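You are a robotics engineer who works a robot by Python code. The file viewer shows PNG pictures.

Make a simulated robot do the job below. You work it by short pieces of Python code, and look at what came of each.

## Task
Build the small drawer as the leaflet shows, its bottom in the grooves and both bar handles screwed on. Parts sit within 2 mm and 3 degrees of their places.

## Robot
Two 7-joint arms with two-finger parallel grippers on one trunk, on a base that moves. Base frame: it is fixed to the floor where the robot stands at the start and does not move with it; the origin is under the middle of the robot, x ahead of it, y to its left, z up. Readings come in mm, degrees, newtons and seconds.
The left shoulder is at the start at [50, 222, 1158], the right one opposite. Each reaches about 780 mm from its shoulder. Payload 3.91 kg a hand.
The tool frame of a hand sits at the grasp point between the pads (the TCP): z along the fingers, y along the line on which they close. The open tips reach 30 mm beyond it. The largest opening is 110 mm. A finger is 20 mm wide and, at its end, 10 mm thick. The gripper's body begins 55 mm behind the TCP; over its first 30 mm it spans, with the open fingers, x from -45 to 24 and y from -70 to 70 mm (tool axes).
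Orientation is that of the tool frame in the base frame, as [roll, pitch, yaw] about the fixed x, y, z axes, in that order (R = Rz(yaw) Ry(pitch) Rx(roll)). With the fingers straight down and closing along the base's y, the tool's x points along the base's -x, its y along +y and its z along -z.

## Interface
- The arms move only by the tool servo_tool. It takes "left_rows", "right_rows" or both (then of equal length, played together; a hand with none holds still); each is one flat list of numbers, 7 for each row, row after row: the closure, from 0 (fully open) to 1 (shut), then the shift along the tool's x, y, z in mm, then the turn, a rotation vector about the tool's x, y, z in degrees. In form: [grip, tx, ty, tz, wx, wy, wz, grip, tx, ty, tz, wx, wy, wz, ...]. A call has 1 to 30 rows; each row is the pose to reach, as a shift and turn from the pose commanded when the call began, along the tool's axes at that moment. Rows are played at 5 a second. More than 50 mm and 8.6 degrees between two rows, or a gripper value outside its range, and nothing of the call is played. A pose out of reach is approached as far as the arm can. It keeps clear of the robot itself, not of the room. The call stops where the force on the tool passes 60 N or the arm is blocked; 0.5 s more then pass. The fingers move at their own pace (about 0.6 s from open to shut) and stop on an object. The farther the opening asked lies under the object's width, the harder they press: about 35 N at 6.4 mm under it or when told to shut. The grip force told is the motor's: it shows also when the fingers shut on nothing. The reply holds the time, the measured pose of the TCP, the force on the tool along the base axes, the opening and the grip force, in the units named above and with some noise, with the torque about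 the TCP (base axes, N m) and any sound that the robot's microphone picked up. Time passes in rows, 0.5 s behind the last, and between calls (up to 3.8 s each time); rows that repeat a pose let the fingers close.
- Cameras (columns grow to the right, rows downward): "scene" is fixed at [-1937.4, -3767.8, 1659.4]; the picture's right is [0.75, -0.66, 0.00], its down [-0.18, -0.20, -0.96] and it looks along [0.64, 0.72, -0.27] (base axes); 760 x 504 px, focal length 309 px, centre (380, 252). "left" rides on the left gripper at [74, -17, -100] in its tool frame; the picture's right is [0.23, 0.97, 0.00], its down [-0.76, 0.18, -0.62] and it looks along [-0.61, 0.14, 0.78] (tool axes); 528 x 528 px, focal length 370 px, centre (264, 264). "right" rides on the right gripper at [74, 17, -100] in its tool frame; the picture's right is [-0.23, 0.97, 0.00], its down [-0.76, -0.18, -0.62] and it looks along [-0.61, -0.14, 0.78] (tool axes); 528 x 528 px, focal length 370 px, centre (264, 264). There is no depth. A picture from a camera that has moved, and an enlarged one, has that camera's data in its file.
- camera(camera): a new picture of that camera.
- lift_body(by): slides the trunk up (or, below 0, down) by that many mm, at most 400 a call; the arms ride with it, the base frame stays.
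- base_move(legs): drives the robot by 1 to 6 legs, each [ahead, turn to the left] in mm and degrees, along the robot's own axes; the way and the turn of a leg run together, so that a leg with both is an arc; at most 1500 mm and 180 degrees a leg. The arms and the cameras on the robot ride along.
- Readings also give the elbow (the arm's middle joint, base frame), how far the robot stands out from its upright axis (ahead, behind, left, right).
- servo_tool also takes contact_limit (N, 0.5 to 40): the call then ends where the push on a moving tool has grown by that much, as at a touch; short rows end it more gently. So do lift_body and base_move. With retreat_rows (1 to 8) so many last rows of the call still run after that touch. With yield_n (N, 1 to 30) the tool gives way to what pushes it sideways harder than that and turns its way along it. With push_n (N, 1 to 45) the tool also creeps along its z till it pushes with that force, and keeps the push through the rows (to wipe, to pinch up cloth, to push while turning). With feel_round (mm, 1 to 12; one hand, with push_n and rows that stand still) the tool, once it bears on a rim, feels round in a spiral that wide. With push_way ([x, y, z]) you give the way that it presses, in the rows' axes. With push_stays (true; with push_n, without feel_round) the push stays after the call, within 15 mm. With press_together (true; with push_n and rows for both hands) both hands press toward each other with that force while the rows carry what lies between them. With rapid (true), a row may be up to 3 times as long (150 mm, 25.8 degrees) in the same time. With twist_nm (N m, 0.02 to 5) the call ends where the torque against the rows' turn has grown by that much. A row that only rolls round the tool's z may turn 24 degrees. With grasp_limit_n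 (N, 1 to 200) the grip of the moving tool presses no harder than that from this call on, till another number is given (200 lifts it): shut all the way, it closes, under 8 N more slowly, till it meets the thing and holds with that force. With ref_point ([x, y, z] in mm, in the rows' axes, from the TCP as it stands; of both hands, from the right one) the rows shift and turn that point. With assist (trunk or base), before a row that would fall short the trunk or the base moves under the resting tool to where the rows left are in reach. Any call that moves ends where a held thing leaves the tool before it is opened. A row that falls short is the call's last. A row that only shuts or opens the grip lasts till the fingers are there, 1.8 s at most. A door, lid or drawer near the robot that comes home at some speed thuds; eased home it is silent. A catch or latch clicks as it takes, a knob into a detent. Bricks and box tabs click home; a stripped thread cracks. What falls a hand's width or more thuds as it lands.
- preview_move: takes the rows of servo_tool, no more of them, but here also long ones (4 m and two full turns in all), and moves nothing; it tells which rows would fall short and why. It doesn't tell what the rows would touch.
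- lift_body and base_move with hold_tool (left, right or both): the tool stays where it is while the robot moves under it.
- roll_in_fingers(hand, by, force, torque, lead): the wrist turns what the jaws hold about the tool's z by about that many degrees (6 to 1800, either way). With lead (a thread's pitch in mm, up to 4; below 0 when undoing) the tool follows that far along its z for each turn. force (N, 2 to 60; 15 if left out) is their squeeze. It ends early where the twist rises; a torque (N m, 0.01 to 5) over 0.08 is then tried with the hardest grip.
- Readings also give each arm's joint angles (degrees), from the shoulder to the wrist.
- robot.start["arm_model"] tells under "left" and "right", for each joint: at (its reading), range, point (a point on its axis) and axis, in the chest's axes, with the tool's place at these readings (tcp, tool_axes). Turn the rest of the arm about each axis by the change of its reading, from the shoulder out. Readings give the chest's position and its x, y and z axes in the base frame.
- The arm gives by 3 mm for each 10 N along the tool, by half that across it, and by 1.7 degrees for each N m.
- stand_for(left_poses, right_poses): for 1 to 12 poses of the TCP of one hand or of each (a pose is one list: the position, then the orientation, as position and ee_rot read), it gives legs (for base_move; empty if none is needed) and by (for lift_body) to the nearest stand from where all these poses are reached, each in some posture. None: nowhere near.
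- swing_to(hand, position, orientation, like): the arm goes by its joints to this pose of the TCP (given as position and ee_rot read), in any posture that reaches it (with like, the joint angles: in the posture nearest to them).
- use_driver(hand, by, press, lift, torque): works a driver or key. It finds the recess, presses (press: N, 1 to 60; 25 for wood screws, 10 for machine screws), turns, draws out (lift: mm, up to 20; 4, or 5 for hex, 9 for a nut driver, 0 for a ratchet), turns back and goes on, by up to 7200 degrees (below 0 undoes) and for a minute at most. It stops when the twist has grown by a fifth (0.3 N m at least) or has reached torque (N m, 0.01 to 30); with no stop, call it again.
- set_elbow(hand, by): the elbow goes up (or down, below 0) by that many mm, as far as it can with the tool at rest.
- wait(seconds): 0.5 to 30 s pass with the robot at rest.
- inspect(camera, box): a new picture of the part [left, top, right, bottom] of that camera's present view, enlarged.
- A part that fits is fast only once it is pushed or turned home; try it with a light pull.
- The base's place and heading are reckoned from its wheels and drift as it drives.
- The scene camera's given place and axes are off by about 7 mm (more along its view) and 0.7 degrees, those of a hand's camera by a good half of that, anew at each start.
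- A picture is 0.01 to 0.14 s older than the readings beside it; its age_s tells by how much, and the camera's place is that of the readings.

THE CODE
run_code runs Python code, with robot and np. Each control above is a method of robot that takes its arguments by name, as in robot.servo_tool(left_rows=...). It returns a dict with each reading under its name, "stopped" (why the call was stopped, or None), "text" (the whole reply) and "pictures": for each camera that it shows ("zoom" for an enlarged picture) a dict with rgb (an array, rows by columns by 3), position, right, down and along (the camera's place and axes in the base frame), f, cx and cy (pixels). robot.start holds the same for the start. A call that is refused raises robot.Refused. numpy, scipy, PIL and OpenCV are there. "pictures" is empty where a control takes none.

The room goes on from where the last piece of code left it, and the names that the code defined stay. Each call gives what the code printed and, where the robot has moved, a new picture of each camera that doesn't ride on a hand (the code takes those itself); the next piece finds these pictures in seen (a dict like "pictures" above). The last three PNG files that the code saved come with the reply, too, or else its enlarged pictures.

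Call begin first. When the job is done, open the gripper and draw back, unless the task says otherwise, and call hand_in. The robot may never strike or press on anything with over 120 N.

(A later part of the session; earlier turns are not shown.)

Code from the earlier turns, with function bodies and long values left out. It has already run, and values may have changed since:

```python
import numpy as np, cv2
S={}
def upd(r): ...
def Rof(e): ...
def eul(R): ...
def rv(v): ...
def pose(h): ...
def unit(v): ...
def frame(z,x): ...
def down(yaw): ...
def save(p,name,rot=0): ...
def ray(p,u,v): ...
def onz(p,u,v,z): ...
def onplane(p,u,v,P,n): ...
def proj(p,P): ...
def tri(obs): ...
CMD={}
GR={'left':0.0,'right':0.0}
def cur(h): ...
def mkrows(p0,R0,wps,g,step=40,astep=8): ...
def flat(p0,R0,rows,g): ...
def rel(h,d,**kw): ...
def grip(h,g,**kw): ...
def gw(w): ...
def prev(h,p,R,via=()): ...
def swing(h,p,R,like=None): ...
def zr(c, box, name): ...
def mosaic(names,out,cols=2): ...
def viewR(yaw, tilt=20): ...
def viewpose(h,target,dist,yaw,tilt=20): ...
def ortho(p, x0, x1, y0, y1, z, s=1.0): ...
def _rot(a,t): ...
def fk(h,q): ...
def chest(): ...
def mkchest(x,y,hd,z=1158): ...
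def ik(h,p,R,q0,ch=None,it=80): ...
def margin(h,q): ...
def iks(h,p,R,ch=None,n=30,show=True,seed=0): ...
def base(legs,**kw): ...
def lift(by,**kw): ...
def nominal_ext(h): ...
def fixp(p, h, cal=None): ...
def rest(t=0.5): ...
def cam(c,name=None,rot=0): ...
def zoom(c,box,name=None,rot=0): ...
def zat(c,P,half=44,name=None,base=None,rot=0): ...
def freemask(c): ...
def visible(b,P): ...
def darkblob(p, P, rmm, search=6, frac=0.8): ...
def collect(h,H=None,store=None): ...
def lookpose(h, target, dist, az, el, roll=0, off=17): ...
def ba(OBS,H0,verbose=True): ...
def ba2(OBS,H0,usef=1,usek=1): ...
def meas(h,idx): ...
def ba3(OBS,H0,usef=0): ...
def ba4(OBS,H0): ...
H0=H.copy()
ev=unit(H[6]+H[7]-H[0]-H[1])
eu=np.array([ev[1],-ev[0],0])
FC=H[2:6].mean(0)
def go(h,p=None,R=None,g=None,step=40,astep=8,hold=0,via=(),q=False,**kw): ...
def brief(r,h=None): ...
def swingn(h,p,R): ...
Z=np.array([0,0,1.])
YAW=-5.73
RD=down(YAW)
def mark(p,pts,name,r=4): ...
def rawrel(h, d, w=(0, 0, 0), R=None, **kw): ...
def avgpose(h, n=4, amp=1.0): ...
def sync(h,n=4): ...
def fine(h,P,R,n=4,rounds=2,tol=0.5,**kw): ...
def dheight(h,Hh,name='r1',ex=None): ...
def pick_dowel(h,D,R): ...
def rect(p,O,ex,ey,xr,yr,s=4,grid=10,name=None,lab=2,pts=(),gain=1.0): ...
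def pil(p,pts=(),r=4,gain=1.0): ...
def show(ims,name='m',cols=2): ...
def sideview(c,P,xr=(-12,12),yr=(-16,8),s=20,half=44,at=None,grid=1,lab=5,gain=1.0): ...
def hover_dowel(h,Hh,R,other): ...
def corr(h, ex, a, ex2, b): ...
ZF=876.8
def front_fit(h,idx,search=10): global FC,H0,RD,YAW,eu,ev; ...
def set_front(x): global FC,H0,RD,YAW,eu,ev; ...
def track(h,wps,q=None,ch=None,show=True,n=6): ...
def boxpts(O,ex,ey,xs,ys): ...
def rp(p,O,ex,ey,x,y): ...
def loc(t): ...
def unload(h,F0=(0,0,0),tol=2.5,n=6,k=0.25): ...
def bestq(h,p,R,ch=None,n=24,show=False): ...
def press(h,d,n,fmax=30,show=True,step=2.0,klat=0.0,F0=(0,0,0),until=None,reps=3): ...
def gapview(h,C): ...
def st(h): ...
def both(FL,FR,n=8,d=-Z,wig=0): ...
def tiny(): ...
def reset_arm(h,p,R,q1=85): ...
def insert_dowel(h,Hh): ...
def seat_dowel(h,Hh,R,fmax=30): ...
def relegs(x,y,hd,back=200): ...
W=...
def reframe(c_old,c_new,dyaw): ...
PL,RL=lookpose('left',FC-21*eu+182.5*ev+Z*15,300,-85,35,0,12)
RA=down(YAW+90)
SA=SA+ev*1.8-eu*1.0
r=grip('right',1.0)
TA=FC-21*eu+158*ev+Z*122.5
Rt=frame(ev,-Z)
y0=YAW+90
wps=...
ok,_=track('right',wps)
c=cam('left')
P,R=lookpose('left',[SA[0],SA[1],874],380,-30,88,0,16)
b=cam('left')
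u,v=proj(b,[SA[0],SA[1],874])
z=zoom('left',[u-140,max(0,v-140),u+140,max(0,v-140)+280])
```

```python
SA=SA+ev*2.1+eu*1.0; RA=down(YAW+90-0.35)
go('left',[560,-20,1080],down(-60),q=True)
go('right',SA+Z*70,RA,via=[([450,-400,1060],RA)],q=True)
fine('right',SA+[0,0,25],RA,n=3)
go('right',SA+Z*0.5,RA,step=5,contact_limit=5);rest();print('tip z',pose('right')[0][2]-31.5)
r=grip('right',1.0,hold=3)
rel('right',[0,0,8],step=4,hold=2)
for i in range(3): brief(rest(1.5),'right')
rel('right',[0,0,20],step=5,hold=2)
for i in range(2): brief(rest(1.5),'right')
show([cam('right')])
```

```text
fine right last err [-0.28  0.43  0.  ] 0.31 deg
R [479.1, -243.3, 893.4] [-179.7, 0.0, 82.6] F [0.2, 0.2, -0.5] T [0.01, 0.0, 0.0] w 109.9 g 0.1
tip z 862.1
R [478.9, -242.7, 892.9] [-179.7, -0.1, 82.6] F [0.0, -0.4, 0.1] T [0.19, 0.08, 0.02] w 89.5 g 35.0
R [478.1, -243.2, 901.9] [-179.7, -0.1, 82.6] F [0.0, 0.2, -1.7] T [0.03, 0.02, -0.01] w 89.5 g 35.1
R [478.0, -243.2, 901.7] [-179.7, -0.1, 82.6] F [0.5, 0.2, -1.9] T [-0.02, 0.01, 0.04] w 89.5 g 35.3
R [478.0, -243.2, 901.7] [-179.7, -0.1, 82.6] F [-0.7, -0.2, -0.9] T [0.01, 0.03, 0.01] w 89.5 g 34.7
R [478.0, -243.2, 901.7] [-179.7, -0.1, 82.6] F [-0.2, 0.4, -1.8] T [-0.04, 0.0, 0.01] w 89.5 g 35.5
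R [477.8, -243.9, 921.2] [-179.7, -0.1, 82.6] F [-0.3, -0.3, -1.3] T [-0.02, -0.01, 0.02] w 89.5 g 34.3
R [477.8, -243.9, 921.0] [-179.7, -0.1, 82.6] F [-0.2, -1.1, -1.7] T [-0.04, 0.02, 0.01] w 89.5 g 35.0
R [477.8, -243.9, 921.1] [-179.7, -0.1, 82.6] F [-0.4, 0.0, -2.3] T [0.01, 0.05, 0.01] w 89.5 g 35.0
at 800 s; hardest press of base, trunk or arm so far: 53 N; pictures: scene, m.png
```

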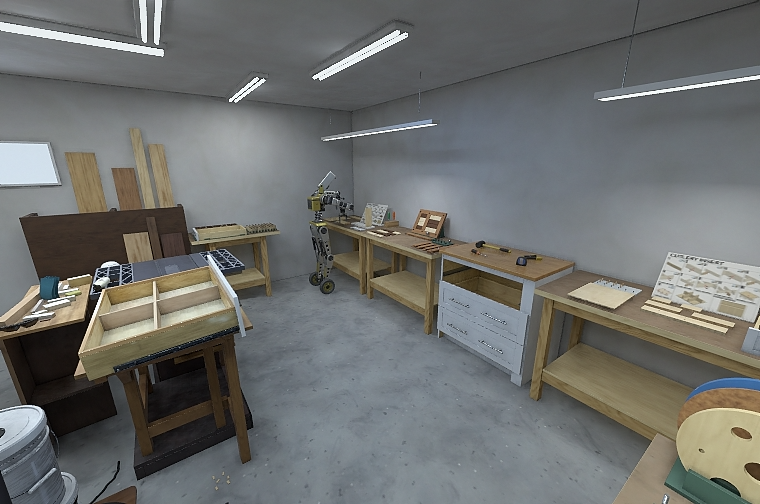

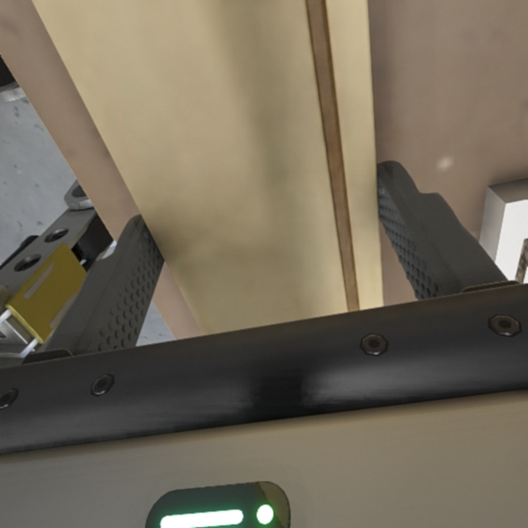

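```python
TA=FC-21*eu+(182.5-26.6)*ev+Z*122.5; Rt=frame(ev,-Z); y0=YAW+90
wps=[([500,-280,960],RA),([520,-310,970],down(y0-90)),([540,-360,980],down(y0-150)),([580,-370,1050],frame(ev-Z,-(ev+Z))),(TA+Z*45,Rt)]
ok,_=track('right',wps)
if ok:
    for p,R in wps:
        r=go('right',p,R,step=25,astep=6)
        assert r['right_grasp_force']>30 and not r['stopped']
    fine('right',TA+Z*23,Rt)
    go('left',PL,RL,q=True);rest()
    At=FC-21*eu+182.5*ev
    b=cam('left');V1=zat('left',At+[0,0,15],80)
    show([rect(V1,At,-eu,-Z,(-55,55),(-45,10),10,1,lab=5),b],cols=1)
```

```text
[ 500 -280  960] m26 [  74.   12.  -89.   94. -105.   89.   -8.] [ 406. -553. 1160.]
    [ 520 -310  970] m20 [  70.   16.  -80.   93. -109.   95.   75.] [ 394. -569. 1140.]
    [ 540 -360  980] m16 [  66.   21.  -72.   93. -112.   99.  126.] [ 379. -596. 1130.]
    [ 580 -370 1050] m20 [ 54.  32. -46.  91. -89.  79. 134.] [ 328. -644. 1095.]
    [ 619. -340. 1044.] m40 [ 39.  17. -29.  68. -62.  72.  97.] [ 312. -577. 1026.]
R [499.0, -281.2, 961.6] [-179.7, -0.1, 82.6] F [-0.4, 0.5, -2.5] T [0.02, 0.01, 0.01] w 89.5 g 35.5
R [522.3, -311.0, 969.7] [-179.8, -0.1, -6.9] F [0.3, 0.5, -2.1] T [-0.01, 0.02, 0.01] w 89.5 g 34.8
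R [540.6, -360.3, 979.8] [-179.8, 0.0, -66.8] F [-0.4, -0.4, -1.9] T [0.03, 0.0, -0.01] w 89.5 g 35.4
R [581.9, -369.9, 1051.7] [179.9, 45.1, -97.1] F [-0.3, -0.2, -2.2] T [-0.05, 0.0, 0.02] w 89.5 g 35.4
R [619.6, -340.2, 1043.5] [-90.7, 89.8, -7.9] F [0.4, 0.3, -2.0] T [-0.05, 0.02, 0.04] w 89.5 g 34.7
fine right last err [ 1.84 -1.95  0.03] 0.20 deg
at 825 s; hardest press of base, trunk or arm so far: 53 N; pictures: scene, m.png
```

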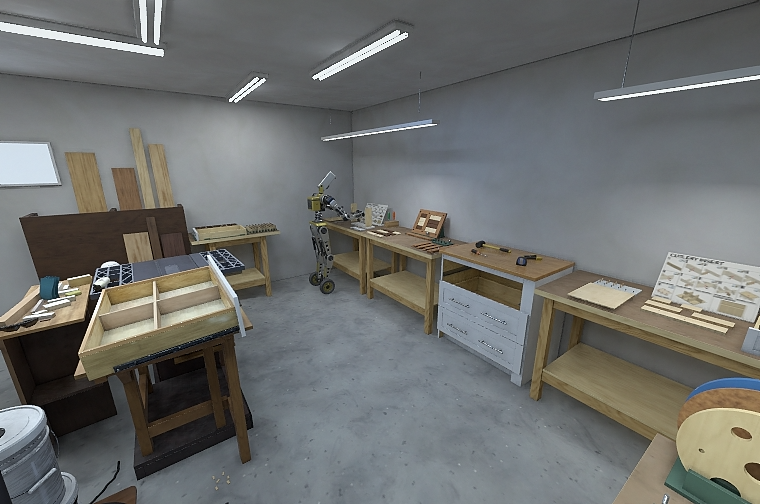

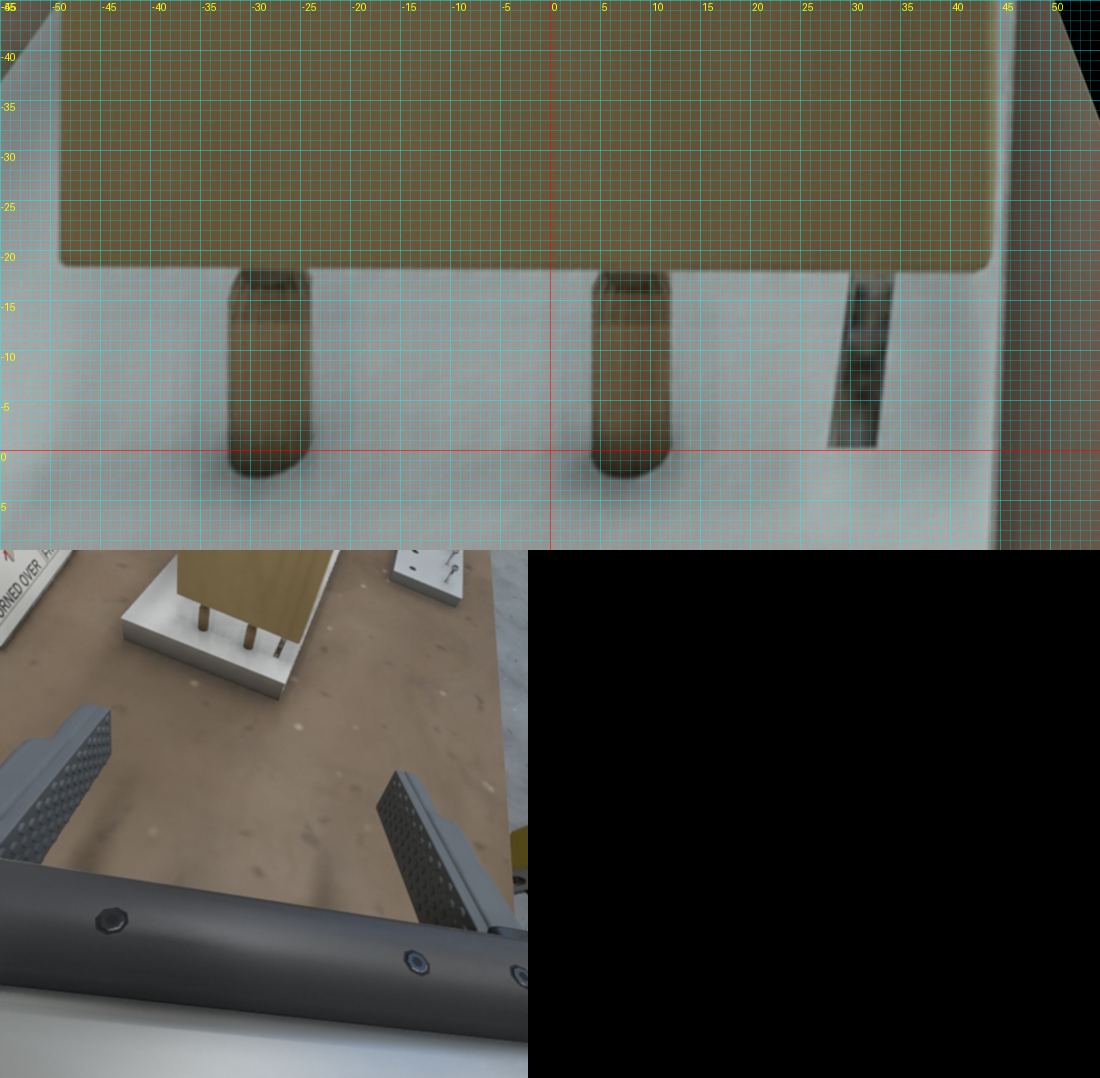

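```python
P,R=lookpose('left',At+[0,0,15],280,-35,48,0,14);track('left',[(P,R)])
go('left',P,R,q=True);rest();print(S['left_joint angles'])
b=cam('left');V2=zat('left',At+[0,0,15],70)
show([rect(V2,At-45*eu,-ev,-Z,(-40,25),(-45,10),10,1,lab=5),pil(V2,[H0[6]+18*Z,H0[7]+18*Z]+boxpts(At+23*Z,eu,ev,[-45,45],[-7.5,7.5]))],cols=2)
```

```text
[ 493. -244.  983.] m9 [  93.   30. -132.  135.   -1.  -69.  -68.] [ 466.   70. 1240.]
[84.1, 35.9, -123.6, 134.2, -1.9, -68.1, -77.2]
at 828 s; hardest press of base, trunk or arm so far: 53 N; pictures: scene, m.png
```

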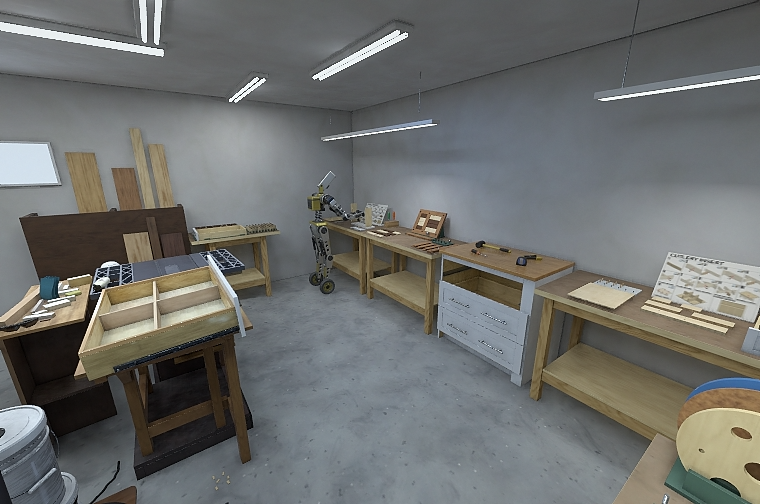

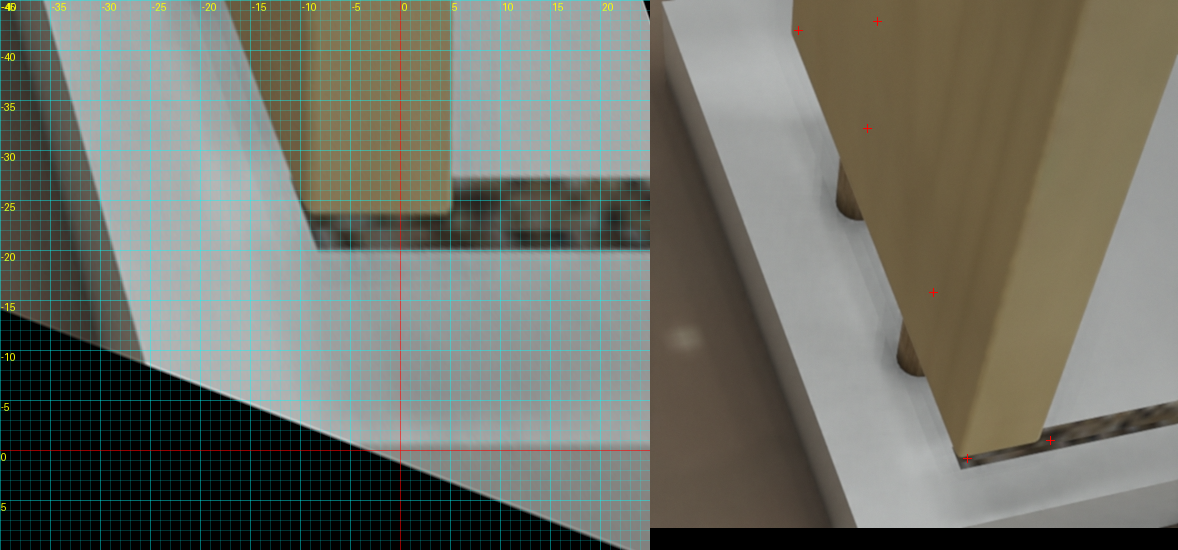

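```python
M=np.array([eu,ev,Z])
print(loc(tri([rp(V1,At,-eu,-Z,43.6,-17.9),rp(V2,At-45*eu,-ev,-Z,-9.7,-23.7)])))
print(loc(tri([rp(V1,At,-eu,-Z,-49.1,-18.4),(V2,142,34)])))
print(loc(tri([rp(V1,At,-eu,-Z,32.6,-0.3),rp(V2,At-45*eu,-ev,-Z,-8.3,-20.0)])))
```

```text
(array([-65.41, 191.87,  23.9 ]), [0.67, 0.67])
(array([ 24.01, 191.14,  23.62]), [0.87, 0.87])
(array([-53.93, 183.05,   0.36]), [0.42, 0.42])
at 828 s; hardest press of base, trunk or arm so far: 53 N; pictures: none, as the robot has not moved
```

```python
p,R=cur('right')
go('right',p+eu*0.3-ev*1.0,rv([0,0,0.2])@R,q=True);rest()
log=press('right',-Z,7,fmax=8,step=2,klat=0.1,F0=(0,0,-2))
g=pose('right')[0][2]-122.5-ZF;print('gap',g)
if g<16.3:
    log=press('right',-Z,9,fmax=24,step=2,klat=0.1,F0=(0,0,-2))
g=pose('right')[0][2]-122.5-ZF;print('gap',g)
z=zat('left',At+[0,0,5],70)
show([rect(z,At-45*eu,-ev,-Z,(-30,25),(-35,10),10,1,lab=5),pil(z,boxpts(At+g*Z,eu,ev,[-45,45],[-7.5,7.5]))])
```

```text
0 [ 617.8 -339.  1020.4] adv 2.1 F [-0.2  0.1 -0.7] T [-0.07, 0.02, 0.0] w 89.5 
   1 [ 617.6 -340.1 1018.3] adv 4.2 F [-0.7  0.   0.4] T [-0.03, 0.01, 0.0] w 89.5 
   2 [ 618.4 -340.3 1016.6] adv 5.9 F [ 0.  -0.2 -0.9] T [-0.06, 0.01, -0.03] w 89.5 
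   3 [ 618.6 -339.3 1015.6] adv 6.9 F [-0.4 -0.7 -0.2] T [-0.08, -0.01, 0.0] w 89.5 
   4 [ 617.8 -340.7 1014.1] adv 8.4 F [ 0.  -0.7  2.4] T [-0.08, 0.02, -0.01] w 89.5 
   5 [ 617.4 -340.4 1014.3] adv 8.2 F [-0.2 -1.4  6.1] T [-0.08, 0.02, 0.01] w 89.5 
   6 [ 617.4 -340.7 1013.8] adv 8.7 F [ 0.3 -1.1  8.1] T [-0.05, 0.06, -0.02] w 89.5 
gap 14.5
   0 [ 617.4 -340.6 1011.8] adv 2.0 F [-0.8 -2.1 12.1] T [-0.1, 0.09, 0.01] w 89.5 
   1 [ 617.4 -340.9 1011.3] adv 2.5 F [-0.6 -1.6 13.9] T [-0.01, 0.16, 0.01] w 89.5 
   2 [ 618.4 -340.9 1011.4] adv 2.4 F [ 0.9 -1.9 15.9] T [0.01, 0.12, -0.01] w 89.5 
   3 [ 618.6 -340.9 1010.9] adv 2.9 F [-0.9 -1.2 19. ] T [0.1, 0.2, -0.03] w 89.5 
   4 [ 618.5 -340.4 1010. ] adv 3.8 F [-1.4 -0.1 20.6] T [0.17, 0.27, -0.01] w 89.5 
   5 [ 618.6 -340.3 1010.6] adv 3.2 F [ 0.6  0.9 23.9] T [0.27, 0.23, -0.03] w 89.5 
   6 [ 618.7 -340.2 1010.1] adv 3.7 F [-0.7  0.  25.3] T [0.34, 0.23, -0.01] w 89.5 
gap 10.800000000000068
at 838 s; hardest press of base, trunk or arm so far: 53 N; pictures: scene, m.png
```

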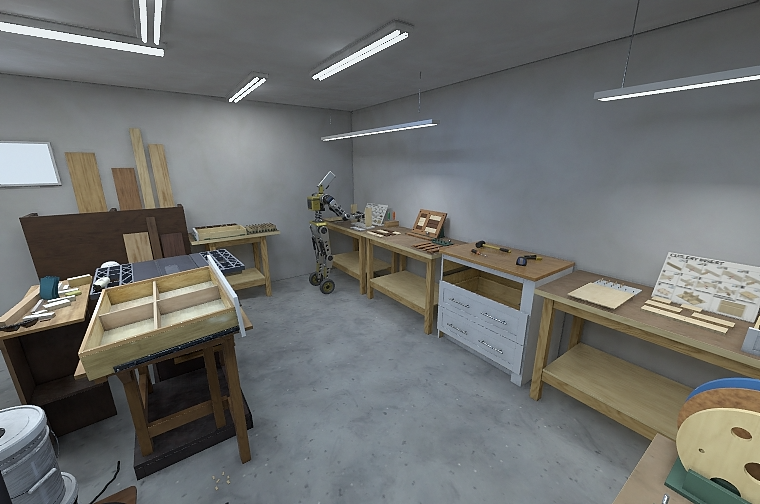

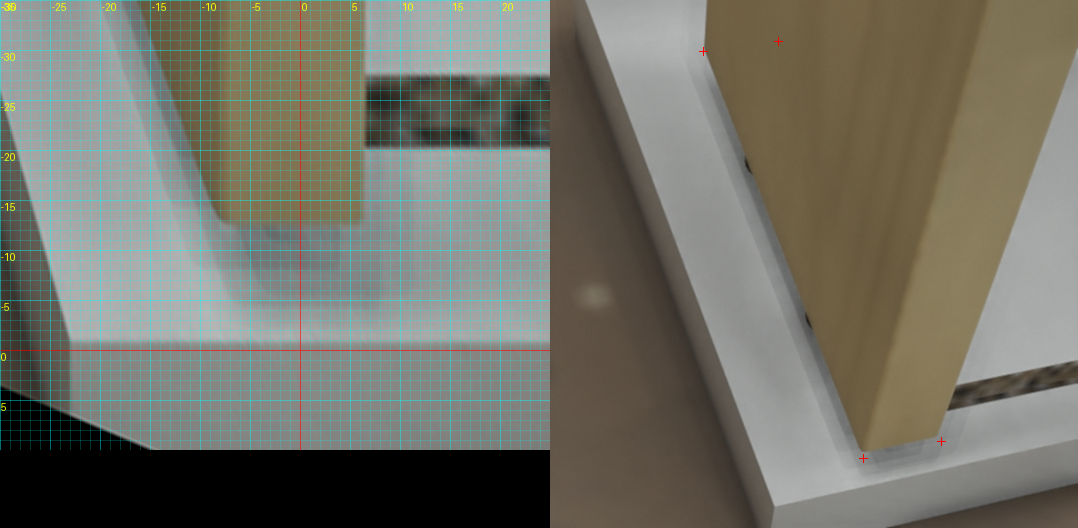

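```python
unload('right',k=0.25)
topA=At+12*eu+Z*(245+11+31.5)
RT=down(YAW-30)
wps=[(PL+Z*20,RL),([560,-80,1100],down(-60)),([580,-180,1220],RT),(topA+Z*45,RT)]
track('left',wps)
go('left',*wps[1],via=wps[:1],q=True);print(S['left_joint angles'])
if S['left_joint angles'][5]>0:
    RT=RD
    go('left',topA+Z*45,RT,via=[([580,-180,1220],RT)],g=1.0,q=True);print(S['left_joint angles'])
    fine('left',topA+Z*15,RT,n=3,rounds=1);rest()
    b=cam('left'); z=zat('left',topA-Z*31.5,100)
    show([b,rect(z,topA-Z*31.5,-ev,-eu,(-30,30),(-45,70),5,5)])
```

```text
unloaded [ 1.2 -0.2  2.6]
    [ 589. -133.  977.] m14 [ 58.  60. -82.  90. -29.  43. -96.] [ 354.  196. 1156.]
    [ 560  -80 1100] m32 [ 115.   50. -113.  107.  -76.   83.   -0.] [ 399.  157. 1321.]
    [ 580 -180 1220] m22 [ 123.   29. -106.   86.  -62.   93.   24.] [ 427.   64. 1385.]
    [ 634. -315. 1209.] m19 [ 115.   -2. -105.   47.  -61.   96.   17.] [ 451.  -95. 1361.]
[117.7, 49.2, -116.4, 106.7, -74.1, 80.3, -0.8]
[116.7, -2.3, -109.9, 46.6, -56.6, 94.1, 45.4]
fine left last err [0.7  0.41 0.67] 0.48 deg
at 857 s; hardest press of base, trunk or arm so far: 53 N; pictures: scene, m.png
```

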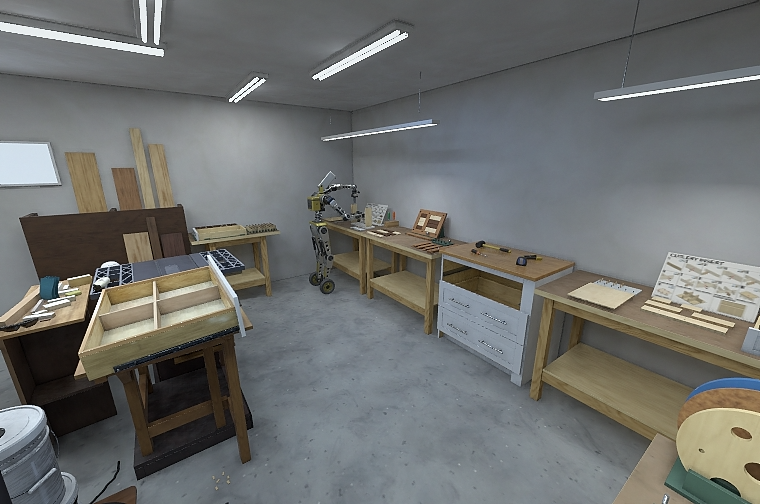

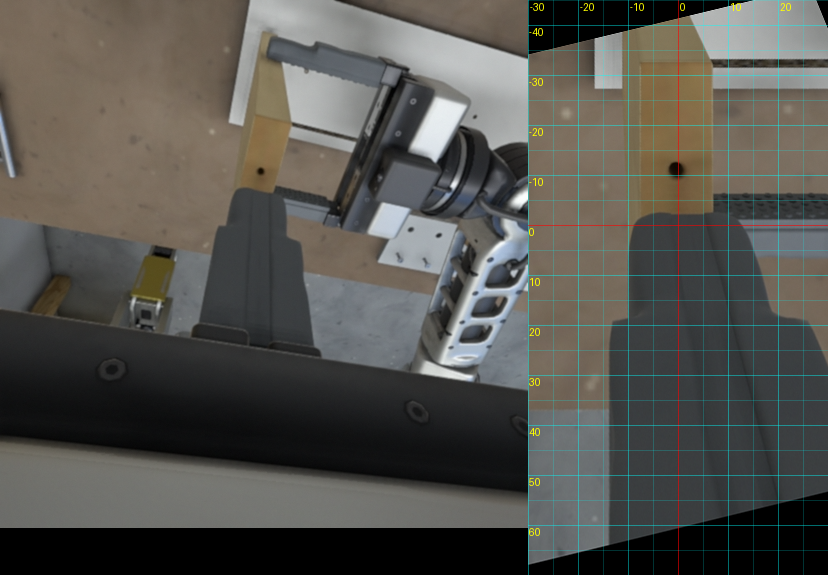

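```python
def both2(T,K,n=8,d=-Z,mx=2.5):
    for k in range(n):
        r=rest(0.6); rows={}
        print('  L',r['left_position'],r['left_force'],' R',r['right_position'],r['right_force'],r['right_torque'])
        for h in T:
            F=np.array(r[h+'_force']); Fa=-F@d; Fl=F+d*Fa
            dd=d*float(np.clip((T[h]-Fa)*0.3,-3,mx))+Fl*K[h]*(np.linalg.norm(Fl)>1)
            rows[h+'_rows']=([GR[h]]+list(map(float,pose(h)[1].T@dd))+[0,0,0])*2
        r=upd(robot.servo_tool(**rows)); CMD.clear()
        if r['stopped']: print(r['stopped']);break
rel('left',[0,0,-25],step=3,contact_limit=5)
print('gap',pose('left')[0][2]-31.5-245-ZF)
both2({'left':50,'right':22},{'left':0.35,'right':0.15},n=14,mx=3.5)
print('gap',pose('left')[0][2]-31.5-245-ZF)
```

```text
L [634.4, -314.0, 1163.6] [-179.9, -0.3, -6.8] F [-0.2, -0.7, 0.0] T [0.02, 0.01, 0.02] w 0.0 g 26.6
   >> stopped in row 8 (left hand): the force on the tool changed by as much as was asked; the commanded pose now lies on the row's line, as far along as the tool got
gap 10.299999999999955
  L [634.4, -314.0, 1163.6] [-0.5, 0.1, 0.0]  R [618.9, -338.8, 1010.1] [0.2, -0.4, 1.5] [0.09, -0.06, 0.0]
  L [634.2, -314.3, 1163.5] [0.7, -0.3, 5.3]  R [618.9, -339.0, 1010.0] [0.6, -0.5, 4.5] [-0.02, 0.07, 0.02]
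  L [633.3, -314.6, 1164.2] [0.0, -2.1, 11.1]  R [618.7, -338.9, 1009.9] [-0.4, -1.4, 10.4] [-0.09, 0.17, -0.07]
  L [631.6, -316.1, 1163.2] [0.2, 1.1, 16.4]  R [617.9, -340.0, 1007.6] [1.4, -1.7, 12.3] [0.05, 0.16, 0.04]
  L [632.4, -314.6, 1162.4] [0.5, 0.7, 19.0]  R [618.5, -340.6, 1006.0] [2.0, -1.6, 16.5] [0.12, 0.25, 0.05]
  L [633.1, -314.2, 1161.6] [1.4, 0.2, 21.6]  R [618.9, -339.8, 1005.8] [-0.2, -0.4, 16.7] [0.11, 0.27, 0.06]
  L [632.7, -314.7, 1160.5] [0.1, 0.3, 27.8]  R [618.5, -339.9, 1003.6] [3.8, -1.9, 16.5] [0.14, 0.25, 0.04]
  L [633.9, -315.7, 1157.1] [1.5, 0.2, 33.0]  R [619.3, -339.6, 1003.4] [-1.6, -2.4, 18.5] [0.24, 0.31, 0.02]
  L [632.6, -315.2, 1157.0] [0.2, 0.1, 37.1]  R [618.6, -340.3, 1003.3] [1.4, -0.1, 16.8] [0.21, 0.23, 0.06]
  L [632.7, -314.3, 1155.5] [1.3, 1.8, 40.9]  R [618.9, -339.5, 1001.2] [2.0, -1.2, 17.6] [0.16, 0.29, 0.05]
  L [632.8, -315.3, 1156.1] [-0.7, 0.4, 43.9]  R [617.6, -340.6, 1000.2] [2.7, -1.1, 18.0] [0.21, 0.36, 0.03]
  L [631.7, -315.5, 1154.3] [1.0, -0.2, 45.8]  R [617.9, -340.1, 998.9] [0.6, 0.7, 19.1] [0.24, 0.36, 0.04]
  L [631.7, -315.5, 1153.9] [0.7, -1.2, 47.6]  R [617.9, -340.1, 998.4] [1.4, 0.6, 20.2] [0.29, 0.34, 0.06]
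  L [632.0, -315.0, 1154.9] [-1.1, 0.9, 49.2]  R [618.3, -340.2, 998.4] [1.9, -0.4, 19.8] [0.31, 0.37, 0.06]
gap 1.400000000000091
at 875 s; hardest press of base, trunk or arm so far: 53 N; pictures: scene
```

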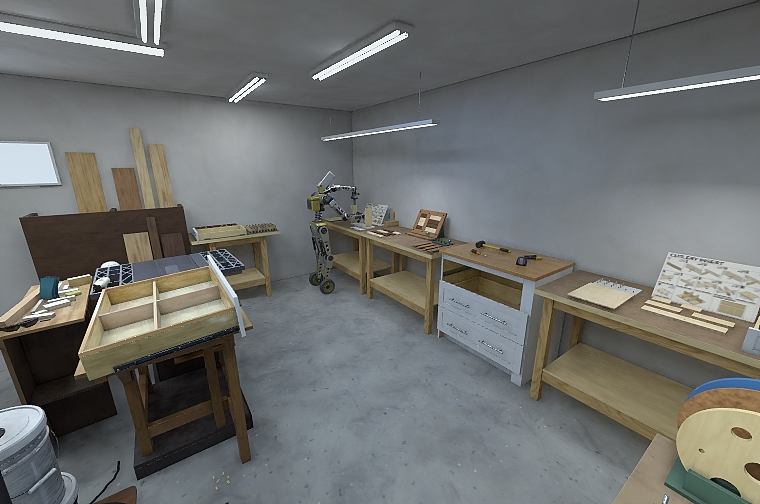

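```python
both2({'left':52,'right':34},{'left':0.35,'right':0.15},n=9,mx=2.0)
print('gap',pose('left')[0][2]-31.5-245-ZF)
unload('right',k=0.25); grip('right',0.0,q=True); rel('right',-ev*70+Z*25,q=True,step=20)
unload('left',k=0.4,n=8); rel('left',[0,0,40],q=True,step=10)
C1=At-45*eu
P,R=lookpose('right',C1,290,48,32,0,12);print(P)
wps=[([560,-430,1050],frame(ev-Z,-(ev+Z))),([500,-420,1040],down(-60)),([480,-430,1040],down(40)),(P+Z*8,R)]
ok,_=track('right',wps)
if ok:
    go('right',*wps[-1],via=wps[:-1],q=True);rest();show(gapview('right',C1))
```

```text
L [632.0, -315.0, 1154.7] [0.3, 0.2, 48.3]  R [618.4, -340.3, 998.2] [-0.6, 0.7, 21.5] [0.31, 0.34, 0.01]
  L [632.2, -313.7, 1153.3] [-0.1, 1.2, 48.5]  R [617.9, -339.2, 999.4] [-0.3, 0.2, 24.0] [0.38, 0.38, -0.01]
  L [632.0, -313.3, 1152.8] [1.9, 0.6, 50.3]  R [618.5, -340.5, 997.9] [-2.5, -0.1, 25.1] [0.48, 0.46, 0.0]
  L [632.1, -313.4, 1152.8] [2.4, -0.1, 49.6]  R [618.5, -340.6, 997.7] [-1.0, -0.2, 29.0] [0.56, 0.39, 0.04]
  L [632.8, -314.5, 1152.0] [-0.1, 0.1, 50.1]  R [618.6, -340.5, 997.5] [1.3, -0.5, 29.5] [0.57, 0.37, 0.08]
  L [632.8, -314.5, 1152.0] [0.4, -0.3, 51.6]  R [618.7, -340.5, 997.4] [1.4, -0.4, 31.9] [0.64, 0.4, 0.13]
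  L [632.9, -314.5, 1152.0] [0.0, -0.6, 52.9]  R [618.5, -339.5, 996.6] [1.9, -0.2, 30.6] [0.64, 0.35, 0.11]
  L [633.0, -314.4, 1152.0] [-0.1, -0.1, 50.4]  R [618.5, -339.5, 996.4] [0.9, -0.5, 32.1] [0.75, 0.34, 0.08]
  L [633.0, -314.4, 1152.0] [1.7, 0.1, 50.7]  R [617.9, -339.2, 996.5] [-2.2, -0.1, 34.3] [0.85, 0.41, 0.08]
gap -1.3999999999998636
unloaded [-0.6  0.6  3.5]
unloaded [-0.3  0.6  0.4]
[ 446.13 -428.44  926.74]
    [ 560 -430 1050] m35 [ 50.  41. -42.  95. -83.  80. 129.] [ 294. -682. 1102.]
    [ 500 -420 1040] m8 [  68.   34.  -64.  109. -104.  107.  121.] [ 350. -653. 1149.]
    [ 480 -430 1040] m8 [  72.   39.  -70.  114. -100.  103.   24.] [ 339. -674. 1169.]
    [ 446. -428.  935.] m12 [  15.   68.  -60.  121. -150.   -1.   16.] [ 139. -746. 1117.]
at 911 s; hardest press of base, trunk or arm so far: 53 N; pictures: scene, m.png
```

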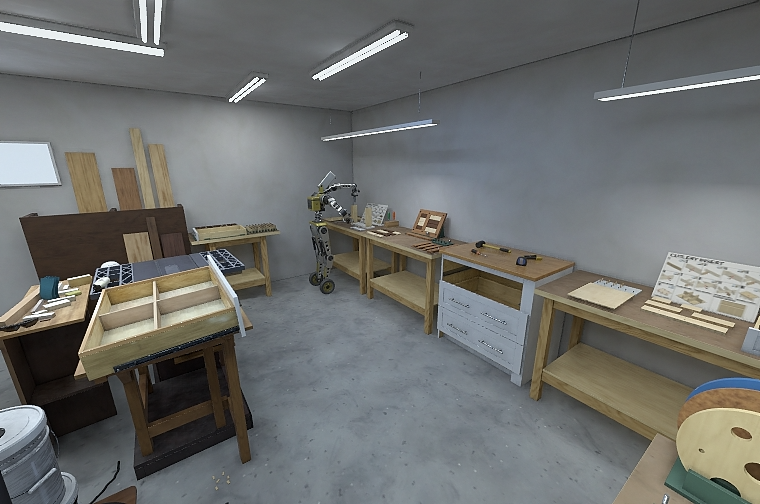

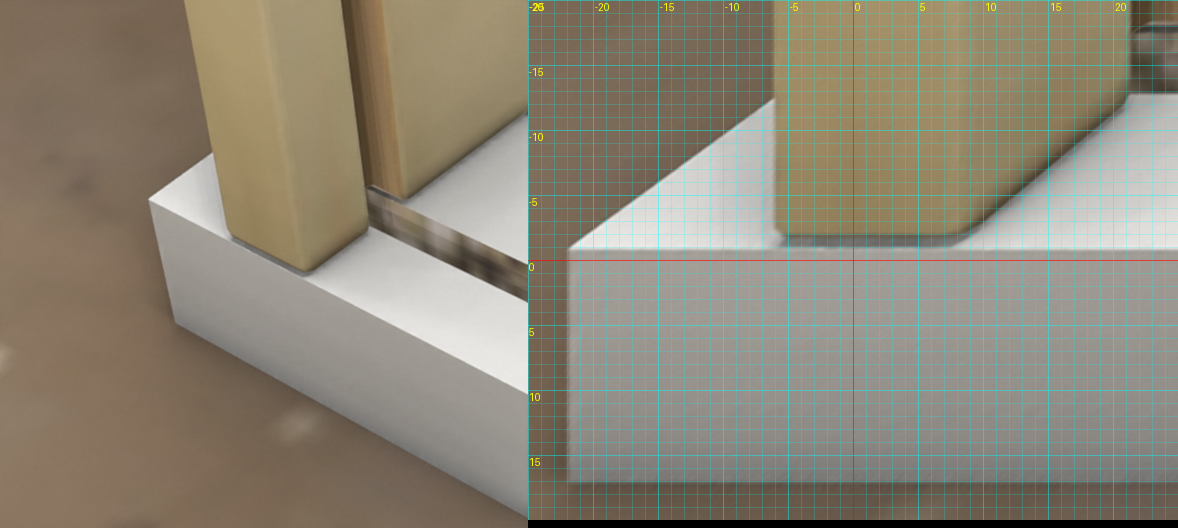

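```python
go('right',[470,-450,1040],down(40),q=True);print(S['right_joint angles'])
go('left',[560,-100,1200],down(-30),q=True,g=0)
BU=unit(np.cross(W['e1']-W['e2'],Z));BV=np.cross(Z,BU);print(BU,BV)
def uv_(p): d=np.array(p)[:2]-W['e1'][:2]; return np.array([d@BU[:2],d@BV[:2]])
def xy_(u,v,z=858.8): p=W['e1']+BU*u+BV*v; p[2]=z; return p
for k in W: print(k,uv_(W[k]))
print('FC',uv_(FC))
def anyq(h,p,R,ch):
    best=-1,None,None
    for q0 in ([100,50,-100,100,-80,80,30],[50,40,-50,90,-60,50,-60],[50,40,-50,90,-100,50,90],[10,50,-10,100,-80,-40,60],[0,30,0,110,0,40,0],[0,30,0,110,0,-40,0]):
        q,ok,el=ik(h,p,R,q0,ch,40)
        if ok and margin(h,q)>best[0]: best=margin(h,q),q,el
        if best[0]>20: break
    return best
def poses(O):
    a,l=BU,BV;P=[]
    for v in (-140,140):
        P.append(('drv%d'%v,'right',O+l*v-a*195,frame(a,Z)))
        P.append(('ins%d'%v,'right',O+l*v-a*30+Z*18,frame(a-Z,a+Z)))
    for v in (-92,92): P.append(('hold%d'%v,'left',O+l*v+a*48+Z*25,frame(-Z,-l)))
    P.append(('pick','right',W['scr2']-a*18+Z*12,frame(a-Z,-a-Z)))
    return P
O=xy_(170,-235,924.8)
import itertools
for u,v,hd,z in [(-330,-150,-25,1200),(-300,-120,-35,1200),(-300,-220,-20,1200),(-330,-250,-10,1200),(-280,-200,-30,1230),(-260,-150,-45,1200),(-300,-280,-20,1200)]:
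    b=xy_(u,v);ch=mkchest(b[0],b[1],hd-6,z)
    print((u,v,hd,z),[(n,int(anyq(h,p,R,ch)[0])) for n,h,p,R in poses(O)])
tiny()
```

```text
[72.7, 43.9, -72.2, 116.4, -98.5, 100.4, 22.4]
[ 0.99 -0.11  0.  ] [ 0.11  0.99 -0.  ]
SA [  85.64 -228.36]
drv [ 499.97 -738.08]
e1 [0. 0.]
e2 [  -0.   -650.18]
dow0 [ 105.5 -710.1]
dow1 [ 105.73 -670.1 ]
dow2 [ 105.97 -630.1 ]
dow3 [ 106.21 -590.1 ]
dow4 [ 106.44 -550.1 ]
dow5 [ 106.68 -510.1 ]
scr0 [  67.36 -710.41]
scr1 [  67.5  -670.42]
scr2 [  66.17 -629.77]
scr3 [  66.34 -589.98]
scr4 [  66.7  -550.17]
scr5 [  66.94 -510.17]
FC [ 255.18 -462.09]
(-330, -150, -25, 1200) [('drv-140', 22), ('ins-140', 42), ('drv140', 12), ('ins140', 2), ('hold-92', 31), ('hold92', 37), ('pick', 48)]
(-300, -120, -35, 1200) [('drv-140', 23), ('ins-140', 21), ('drv140', 22), ('ins140', 0), ('hold-92', 36), ('hold92', 37), ('pick', 57)]
(-300, -220, -20, 1200) [('drv-140', 19), ('ins-140', 32), ('drv140', 8), ('ins140', -1), ('hold-92', 36), ('hold92', 37), ('pick', 28)]
(-330, -250, -10, 1200) [('drv-140', 20), ('ins-140', 32), ('drv140', 4), ('ins140', -1), ('hold-92', 25), ('hold92', 37), ('pick', 23)]
(-280, -200, -30, 1230) [('drv-140', 25), ('ins-140', 38), ('drv140', 13), ('ins140', -1), ('hold-92', 40), ('hold92', 34), ('pick', 39)]
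(-260, -150, -45, 1200) [('drv-140', 20), ('ins-140', 20), ('drv140', 25), ('ins140', -1), ('hold-92', 38), ('hold92', 20), ('pick', 54)]
(-300, -280, -20, 1200) [('drv-140', 23), ('ins-140', 34), ('drv140', -1), ('ins140', -1), ('hold-92', 37), ('hold92', 37), ('pick', 22)]
at 914 s; hardest press of base, trunk or arm so far: 53 N; pictures: scene, n.png
```

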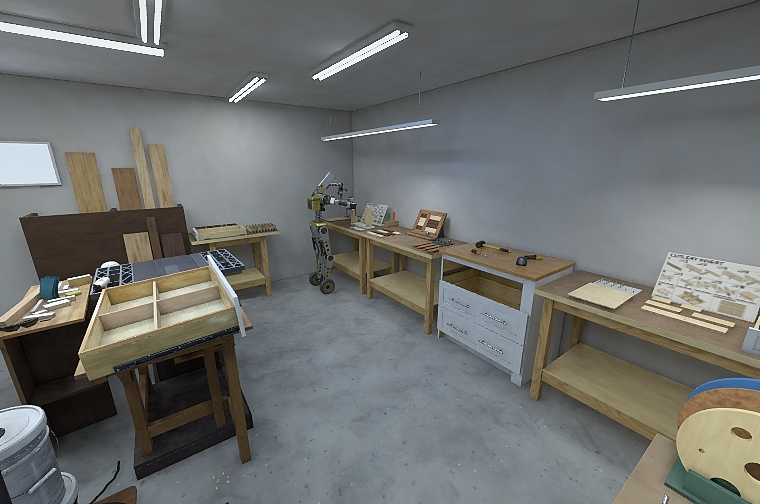

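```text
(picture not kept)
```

```python
Hn=np.array([545,-42,865.])
P,R=lookpose('left',Hn,280,-6,90,0,17)
go('left',P,R,q=True);rest();b=cam('left');z=zat('left',Hn,105);h1=z
i1=rect(z,Hn,-BV,-BU,(-50,30),(-85,85),6,5)
P,R=lookpose('left',Hn,280,-80,42,0,14);track('left',[(P,R)])
go('left',P,R,q=True);rest();z=zat('left',Hn,100);h2=z
print(S['left_elbow'],S['stands out'])
show([i1,z,b],cols=3)
```

```text
[501. 107. 940.] m0 [ 101.   84. -147.   82.   -4.   63. -129.] [ 267.  255. 1231.]
[256.1, 255.7, 1223.0] [473.0, 293.0, 614.0, 482.0]
at 920 s; hardest press of base, trunk or arm so far: 53 N; pictures: scene, m.png
```

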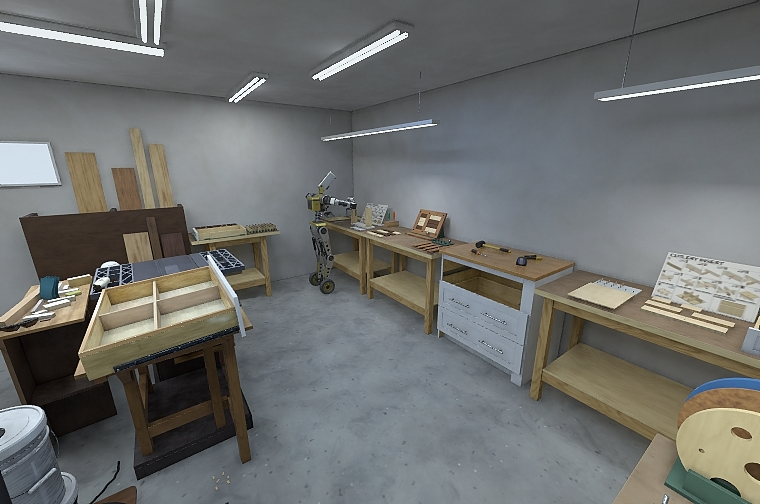

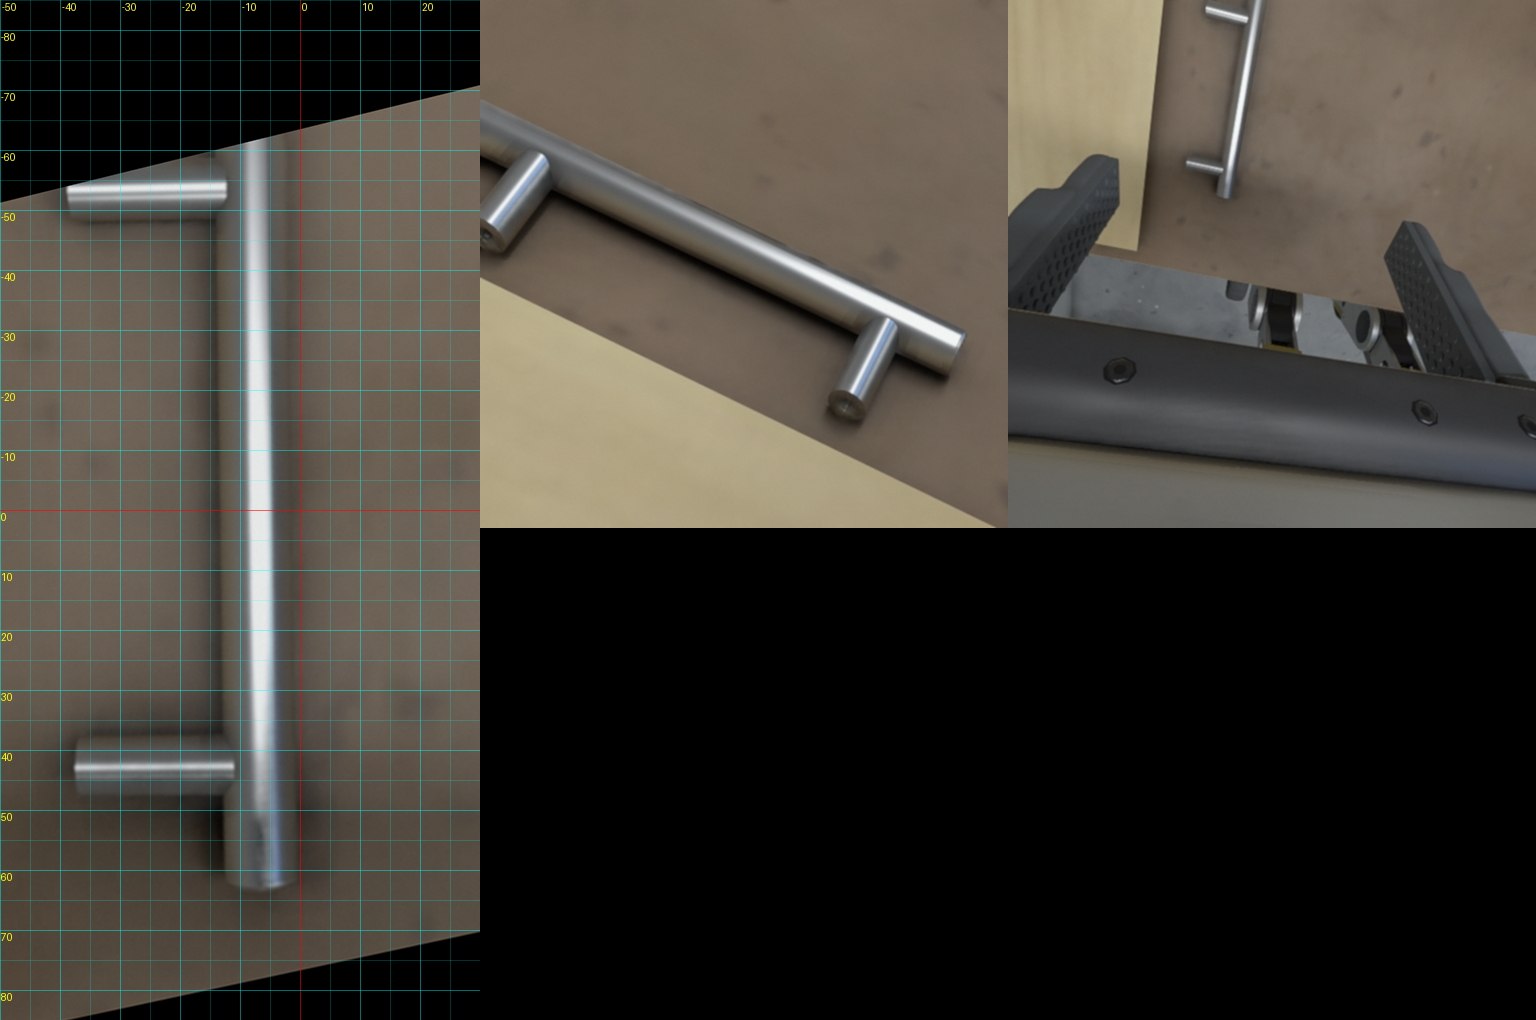

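```python
BY=np.degrees(np.arctan2(BU[1],BU[0]))
HB=Hn+BV*7.2+BU*5.5;HB[2]=864.8
RH=down(BY+0.6)
go('left',HB+Z*110,RH,via=[([520,20,1020],frame([0.1,-0.4,-0.9],[1,-1,0]))],g=gw(30),q=True);print(S['left_joint angles'])
fine('left',HB+Z*50,RH,n=3)
r=go('left',HB+Z*24,RH,step=4,contact_limit=4);print('tip z',pose('left')[0][2]-31.5)
rel('left',[0,0,2],q=True)
r=grip('left',1.0,hold=3)
rel('left',[0,0,15],step=5,hold=2);brief(rest(2),'left')
b=cam('left');show([b,zat('left',pose('left')[0]-Z*27,130)])
```

```text
[101.1, 57.6, -116.9, 109.4, -90.1, 71.9, 52.1]
fine left last err [ 0.2   1.16 -1.5 ] 0.35 deg
L [551.5, -35.9, 890.0] [179.8, 0.1, -5.4] F [-0.2, 0.4, 3.9] T [0.09, 0.0, 0.0] w 30.5 g 0.3
tip z 858.5
L [551.9, -35.7, 890.0] [180.0, 0.0, -5.5] F [0.5, 0.4, -0.4] T [0.04, -0.02, -0.02] w 11.1 g 34.8
L [550.3, -36.2, 905.2] [179.9, 0.0, -5.5] F [0.3, 1.2, -1.1] T [0.01, 0.03, -0.01] w 11.1 g 35.1
L [550.4, -36.1, 905.3] [179.9, 0.0, -5.5] F [-0.3, -0.2, -1.5] T [0.02, -0.02, -0.03] w 11.1 g 35.3
at 938 s; hardest press of base, trunk or arm so far: 53 N; pictures: scene, m.png
```

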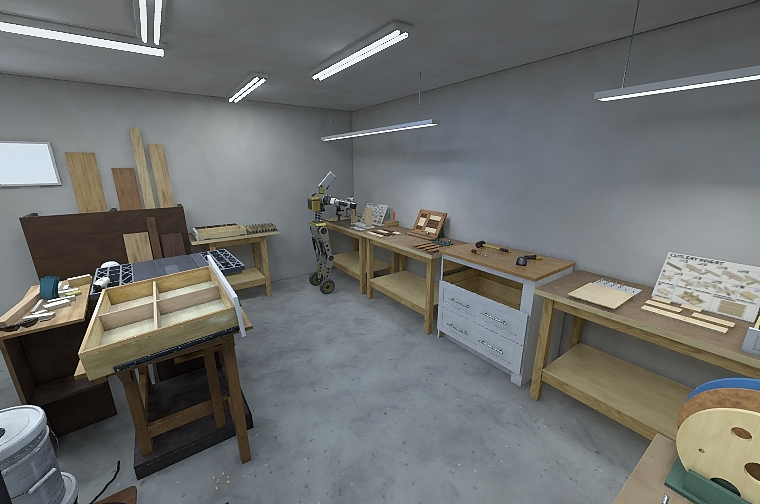

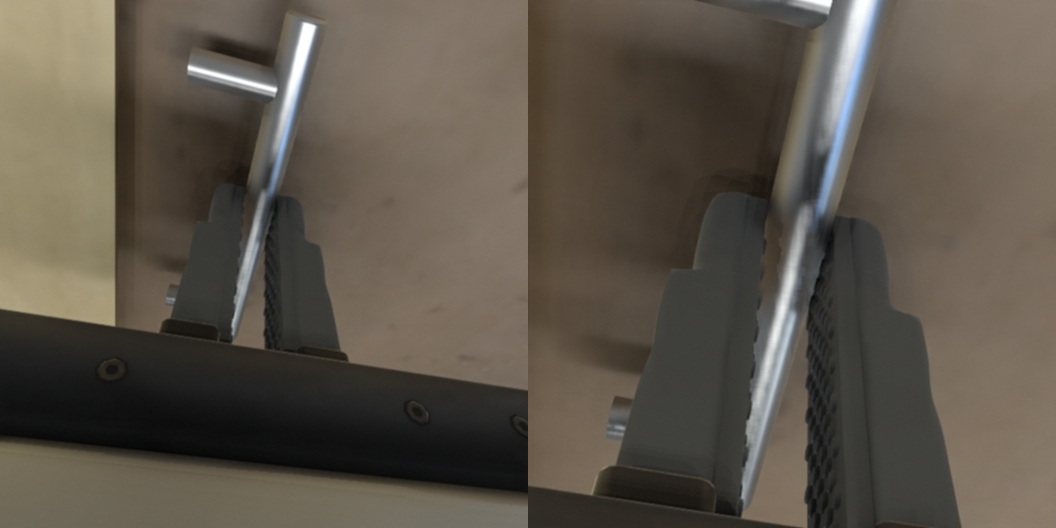

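```python
print('panel edge',uv_(onz(b,117,100,881)),uv_(onz(b,114,300,881)))
HP=xy_(280,-10,890.3);print(HP)
ok,_=track('left',[(HP+Z*15,RH),(HP,RH)])
go('left',HP+Z*12,RH,step=25,q=True)
r=go('left',HP-Z*3,RH,step=2,contact_limit=3)
grip('left',gw(26),q=True);rel('left',[0,0,50],q=True,step=15);rest()
W['h1']=xy_(280,-10,864.8)
b=cam('left');show([b])
```

```text
panel edge [169.58  42.06] [78.93 43.52]
[693.54 -50.33 890.3 ]
    [694. -50. 905.] m30 [  85.   32. -112.   59.  -81.   67.   28.] [ 460.   78. 1207.]
    [694. -50. 890.] m35 [  83.   31. -112.   57.  -81.   65.   27.] [ 461.   73. 1198.]
L [693.3, -51.7, 889.2] [179.9, 0.0, -5.5] F [-0.4, -0.2, 0.6] T [0.0, 0.03, 0.03] w 11.1 g 35.2
   >> stopped in row 8 (left hand): the force on the tool changed by as much as was asked; the commanded pose now lies on the row's line, as far along as the tool got
at 944 s; hardest press of base, trunk or arm so far: 53 N; pictures: scene, m.png
```

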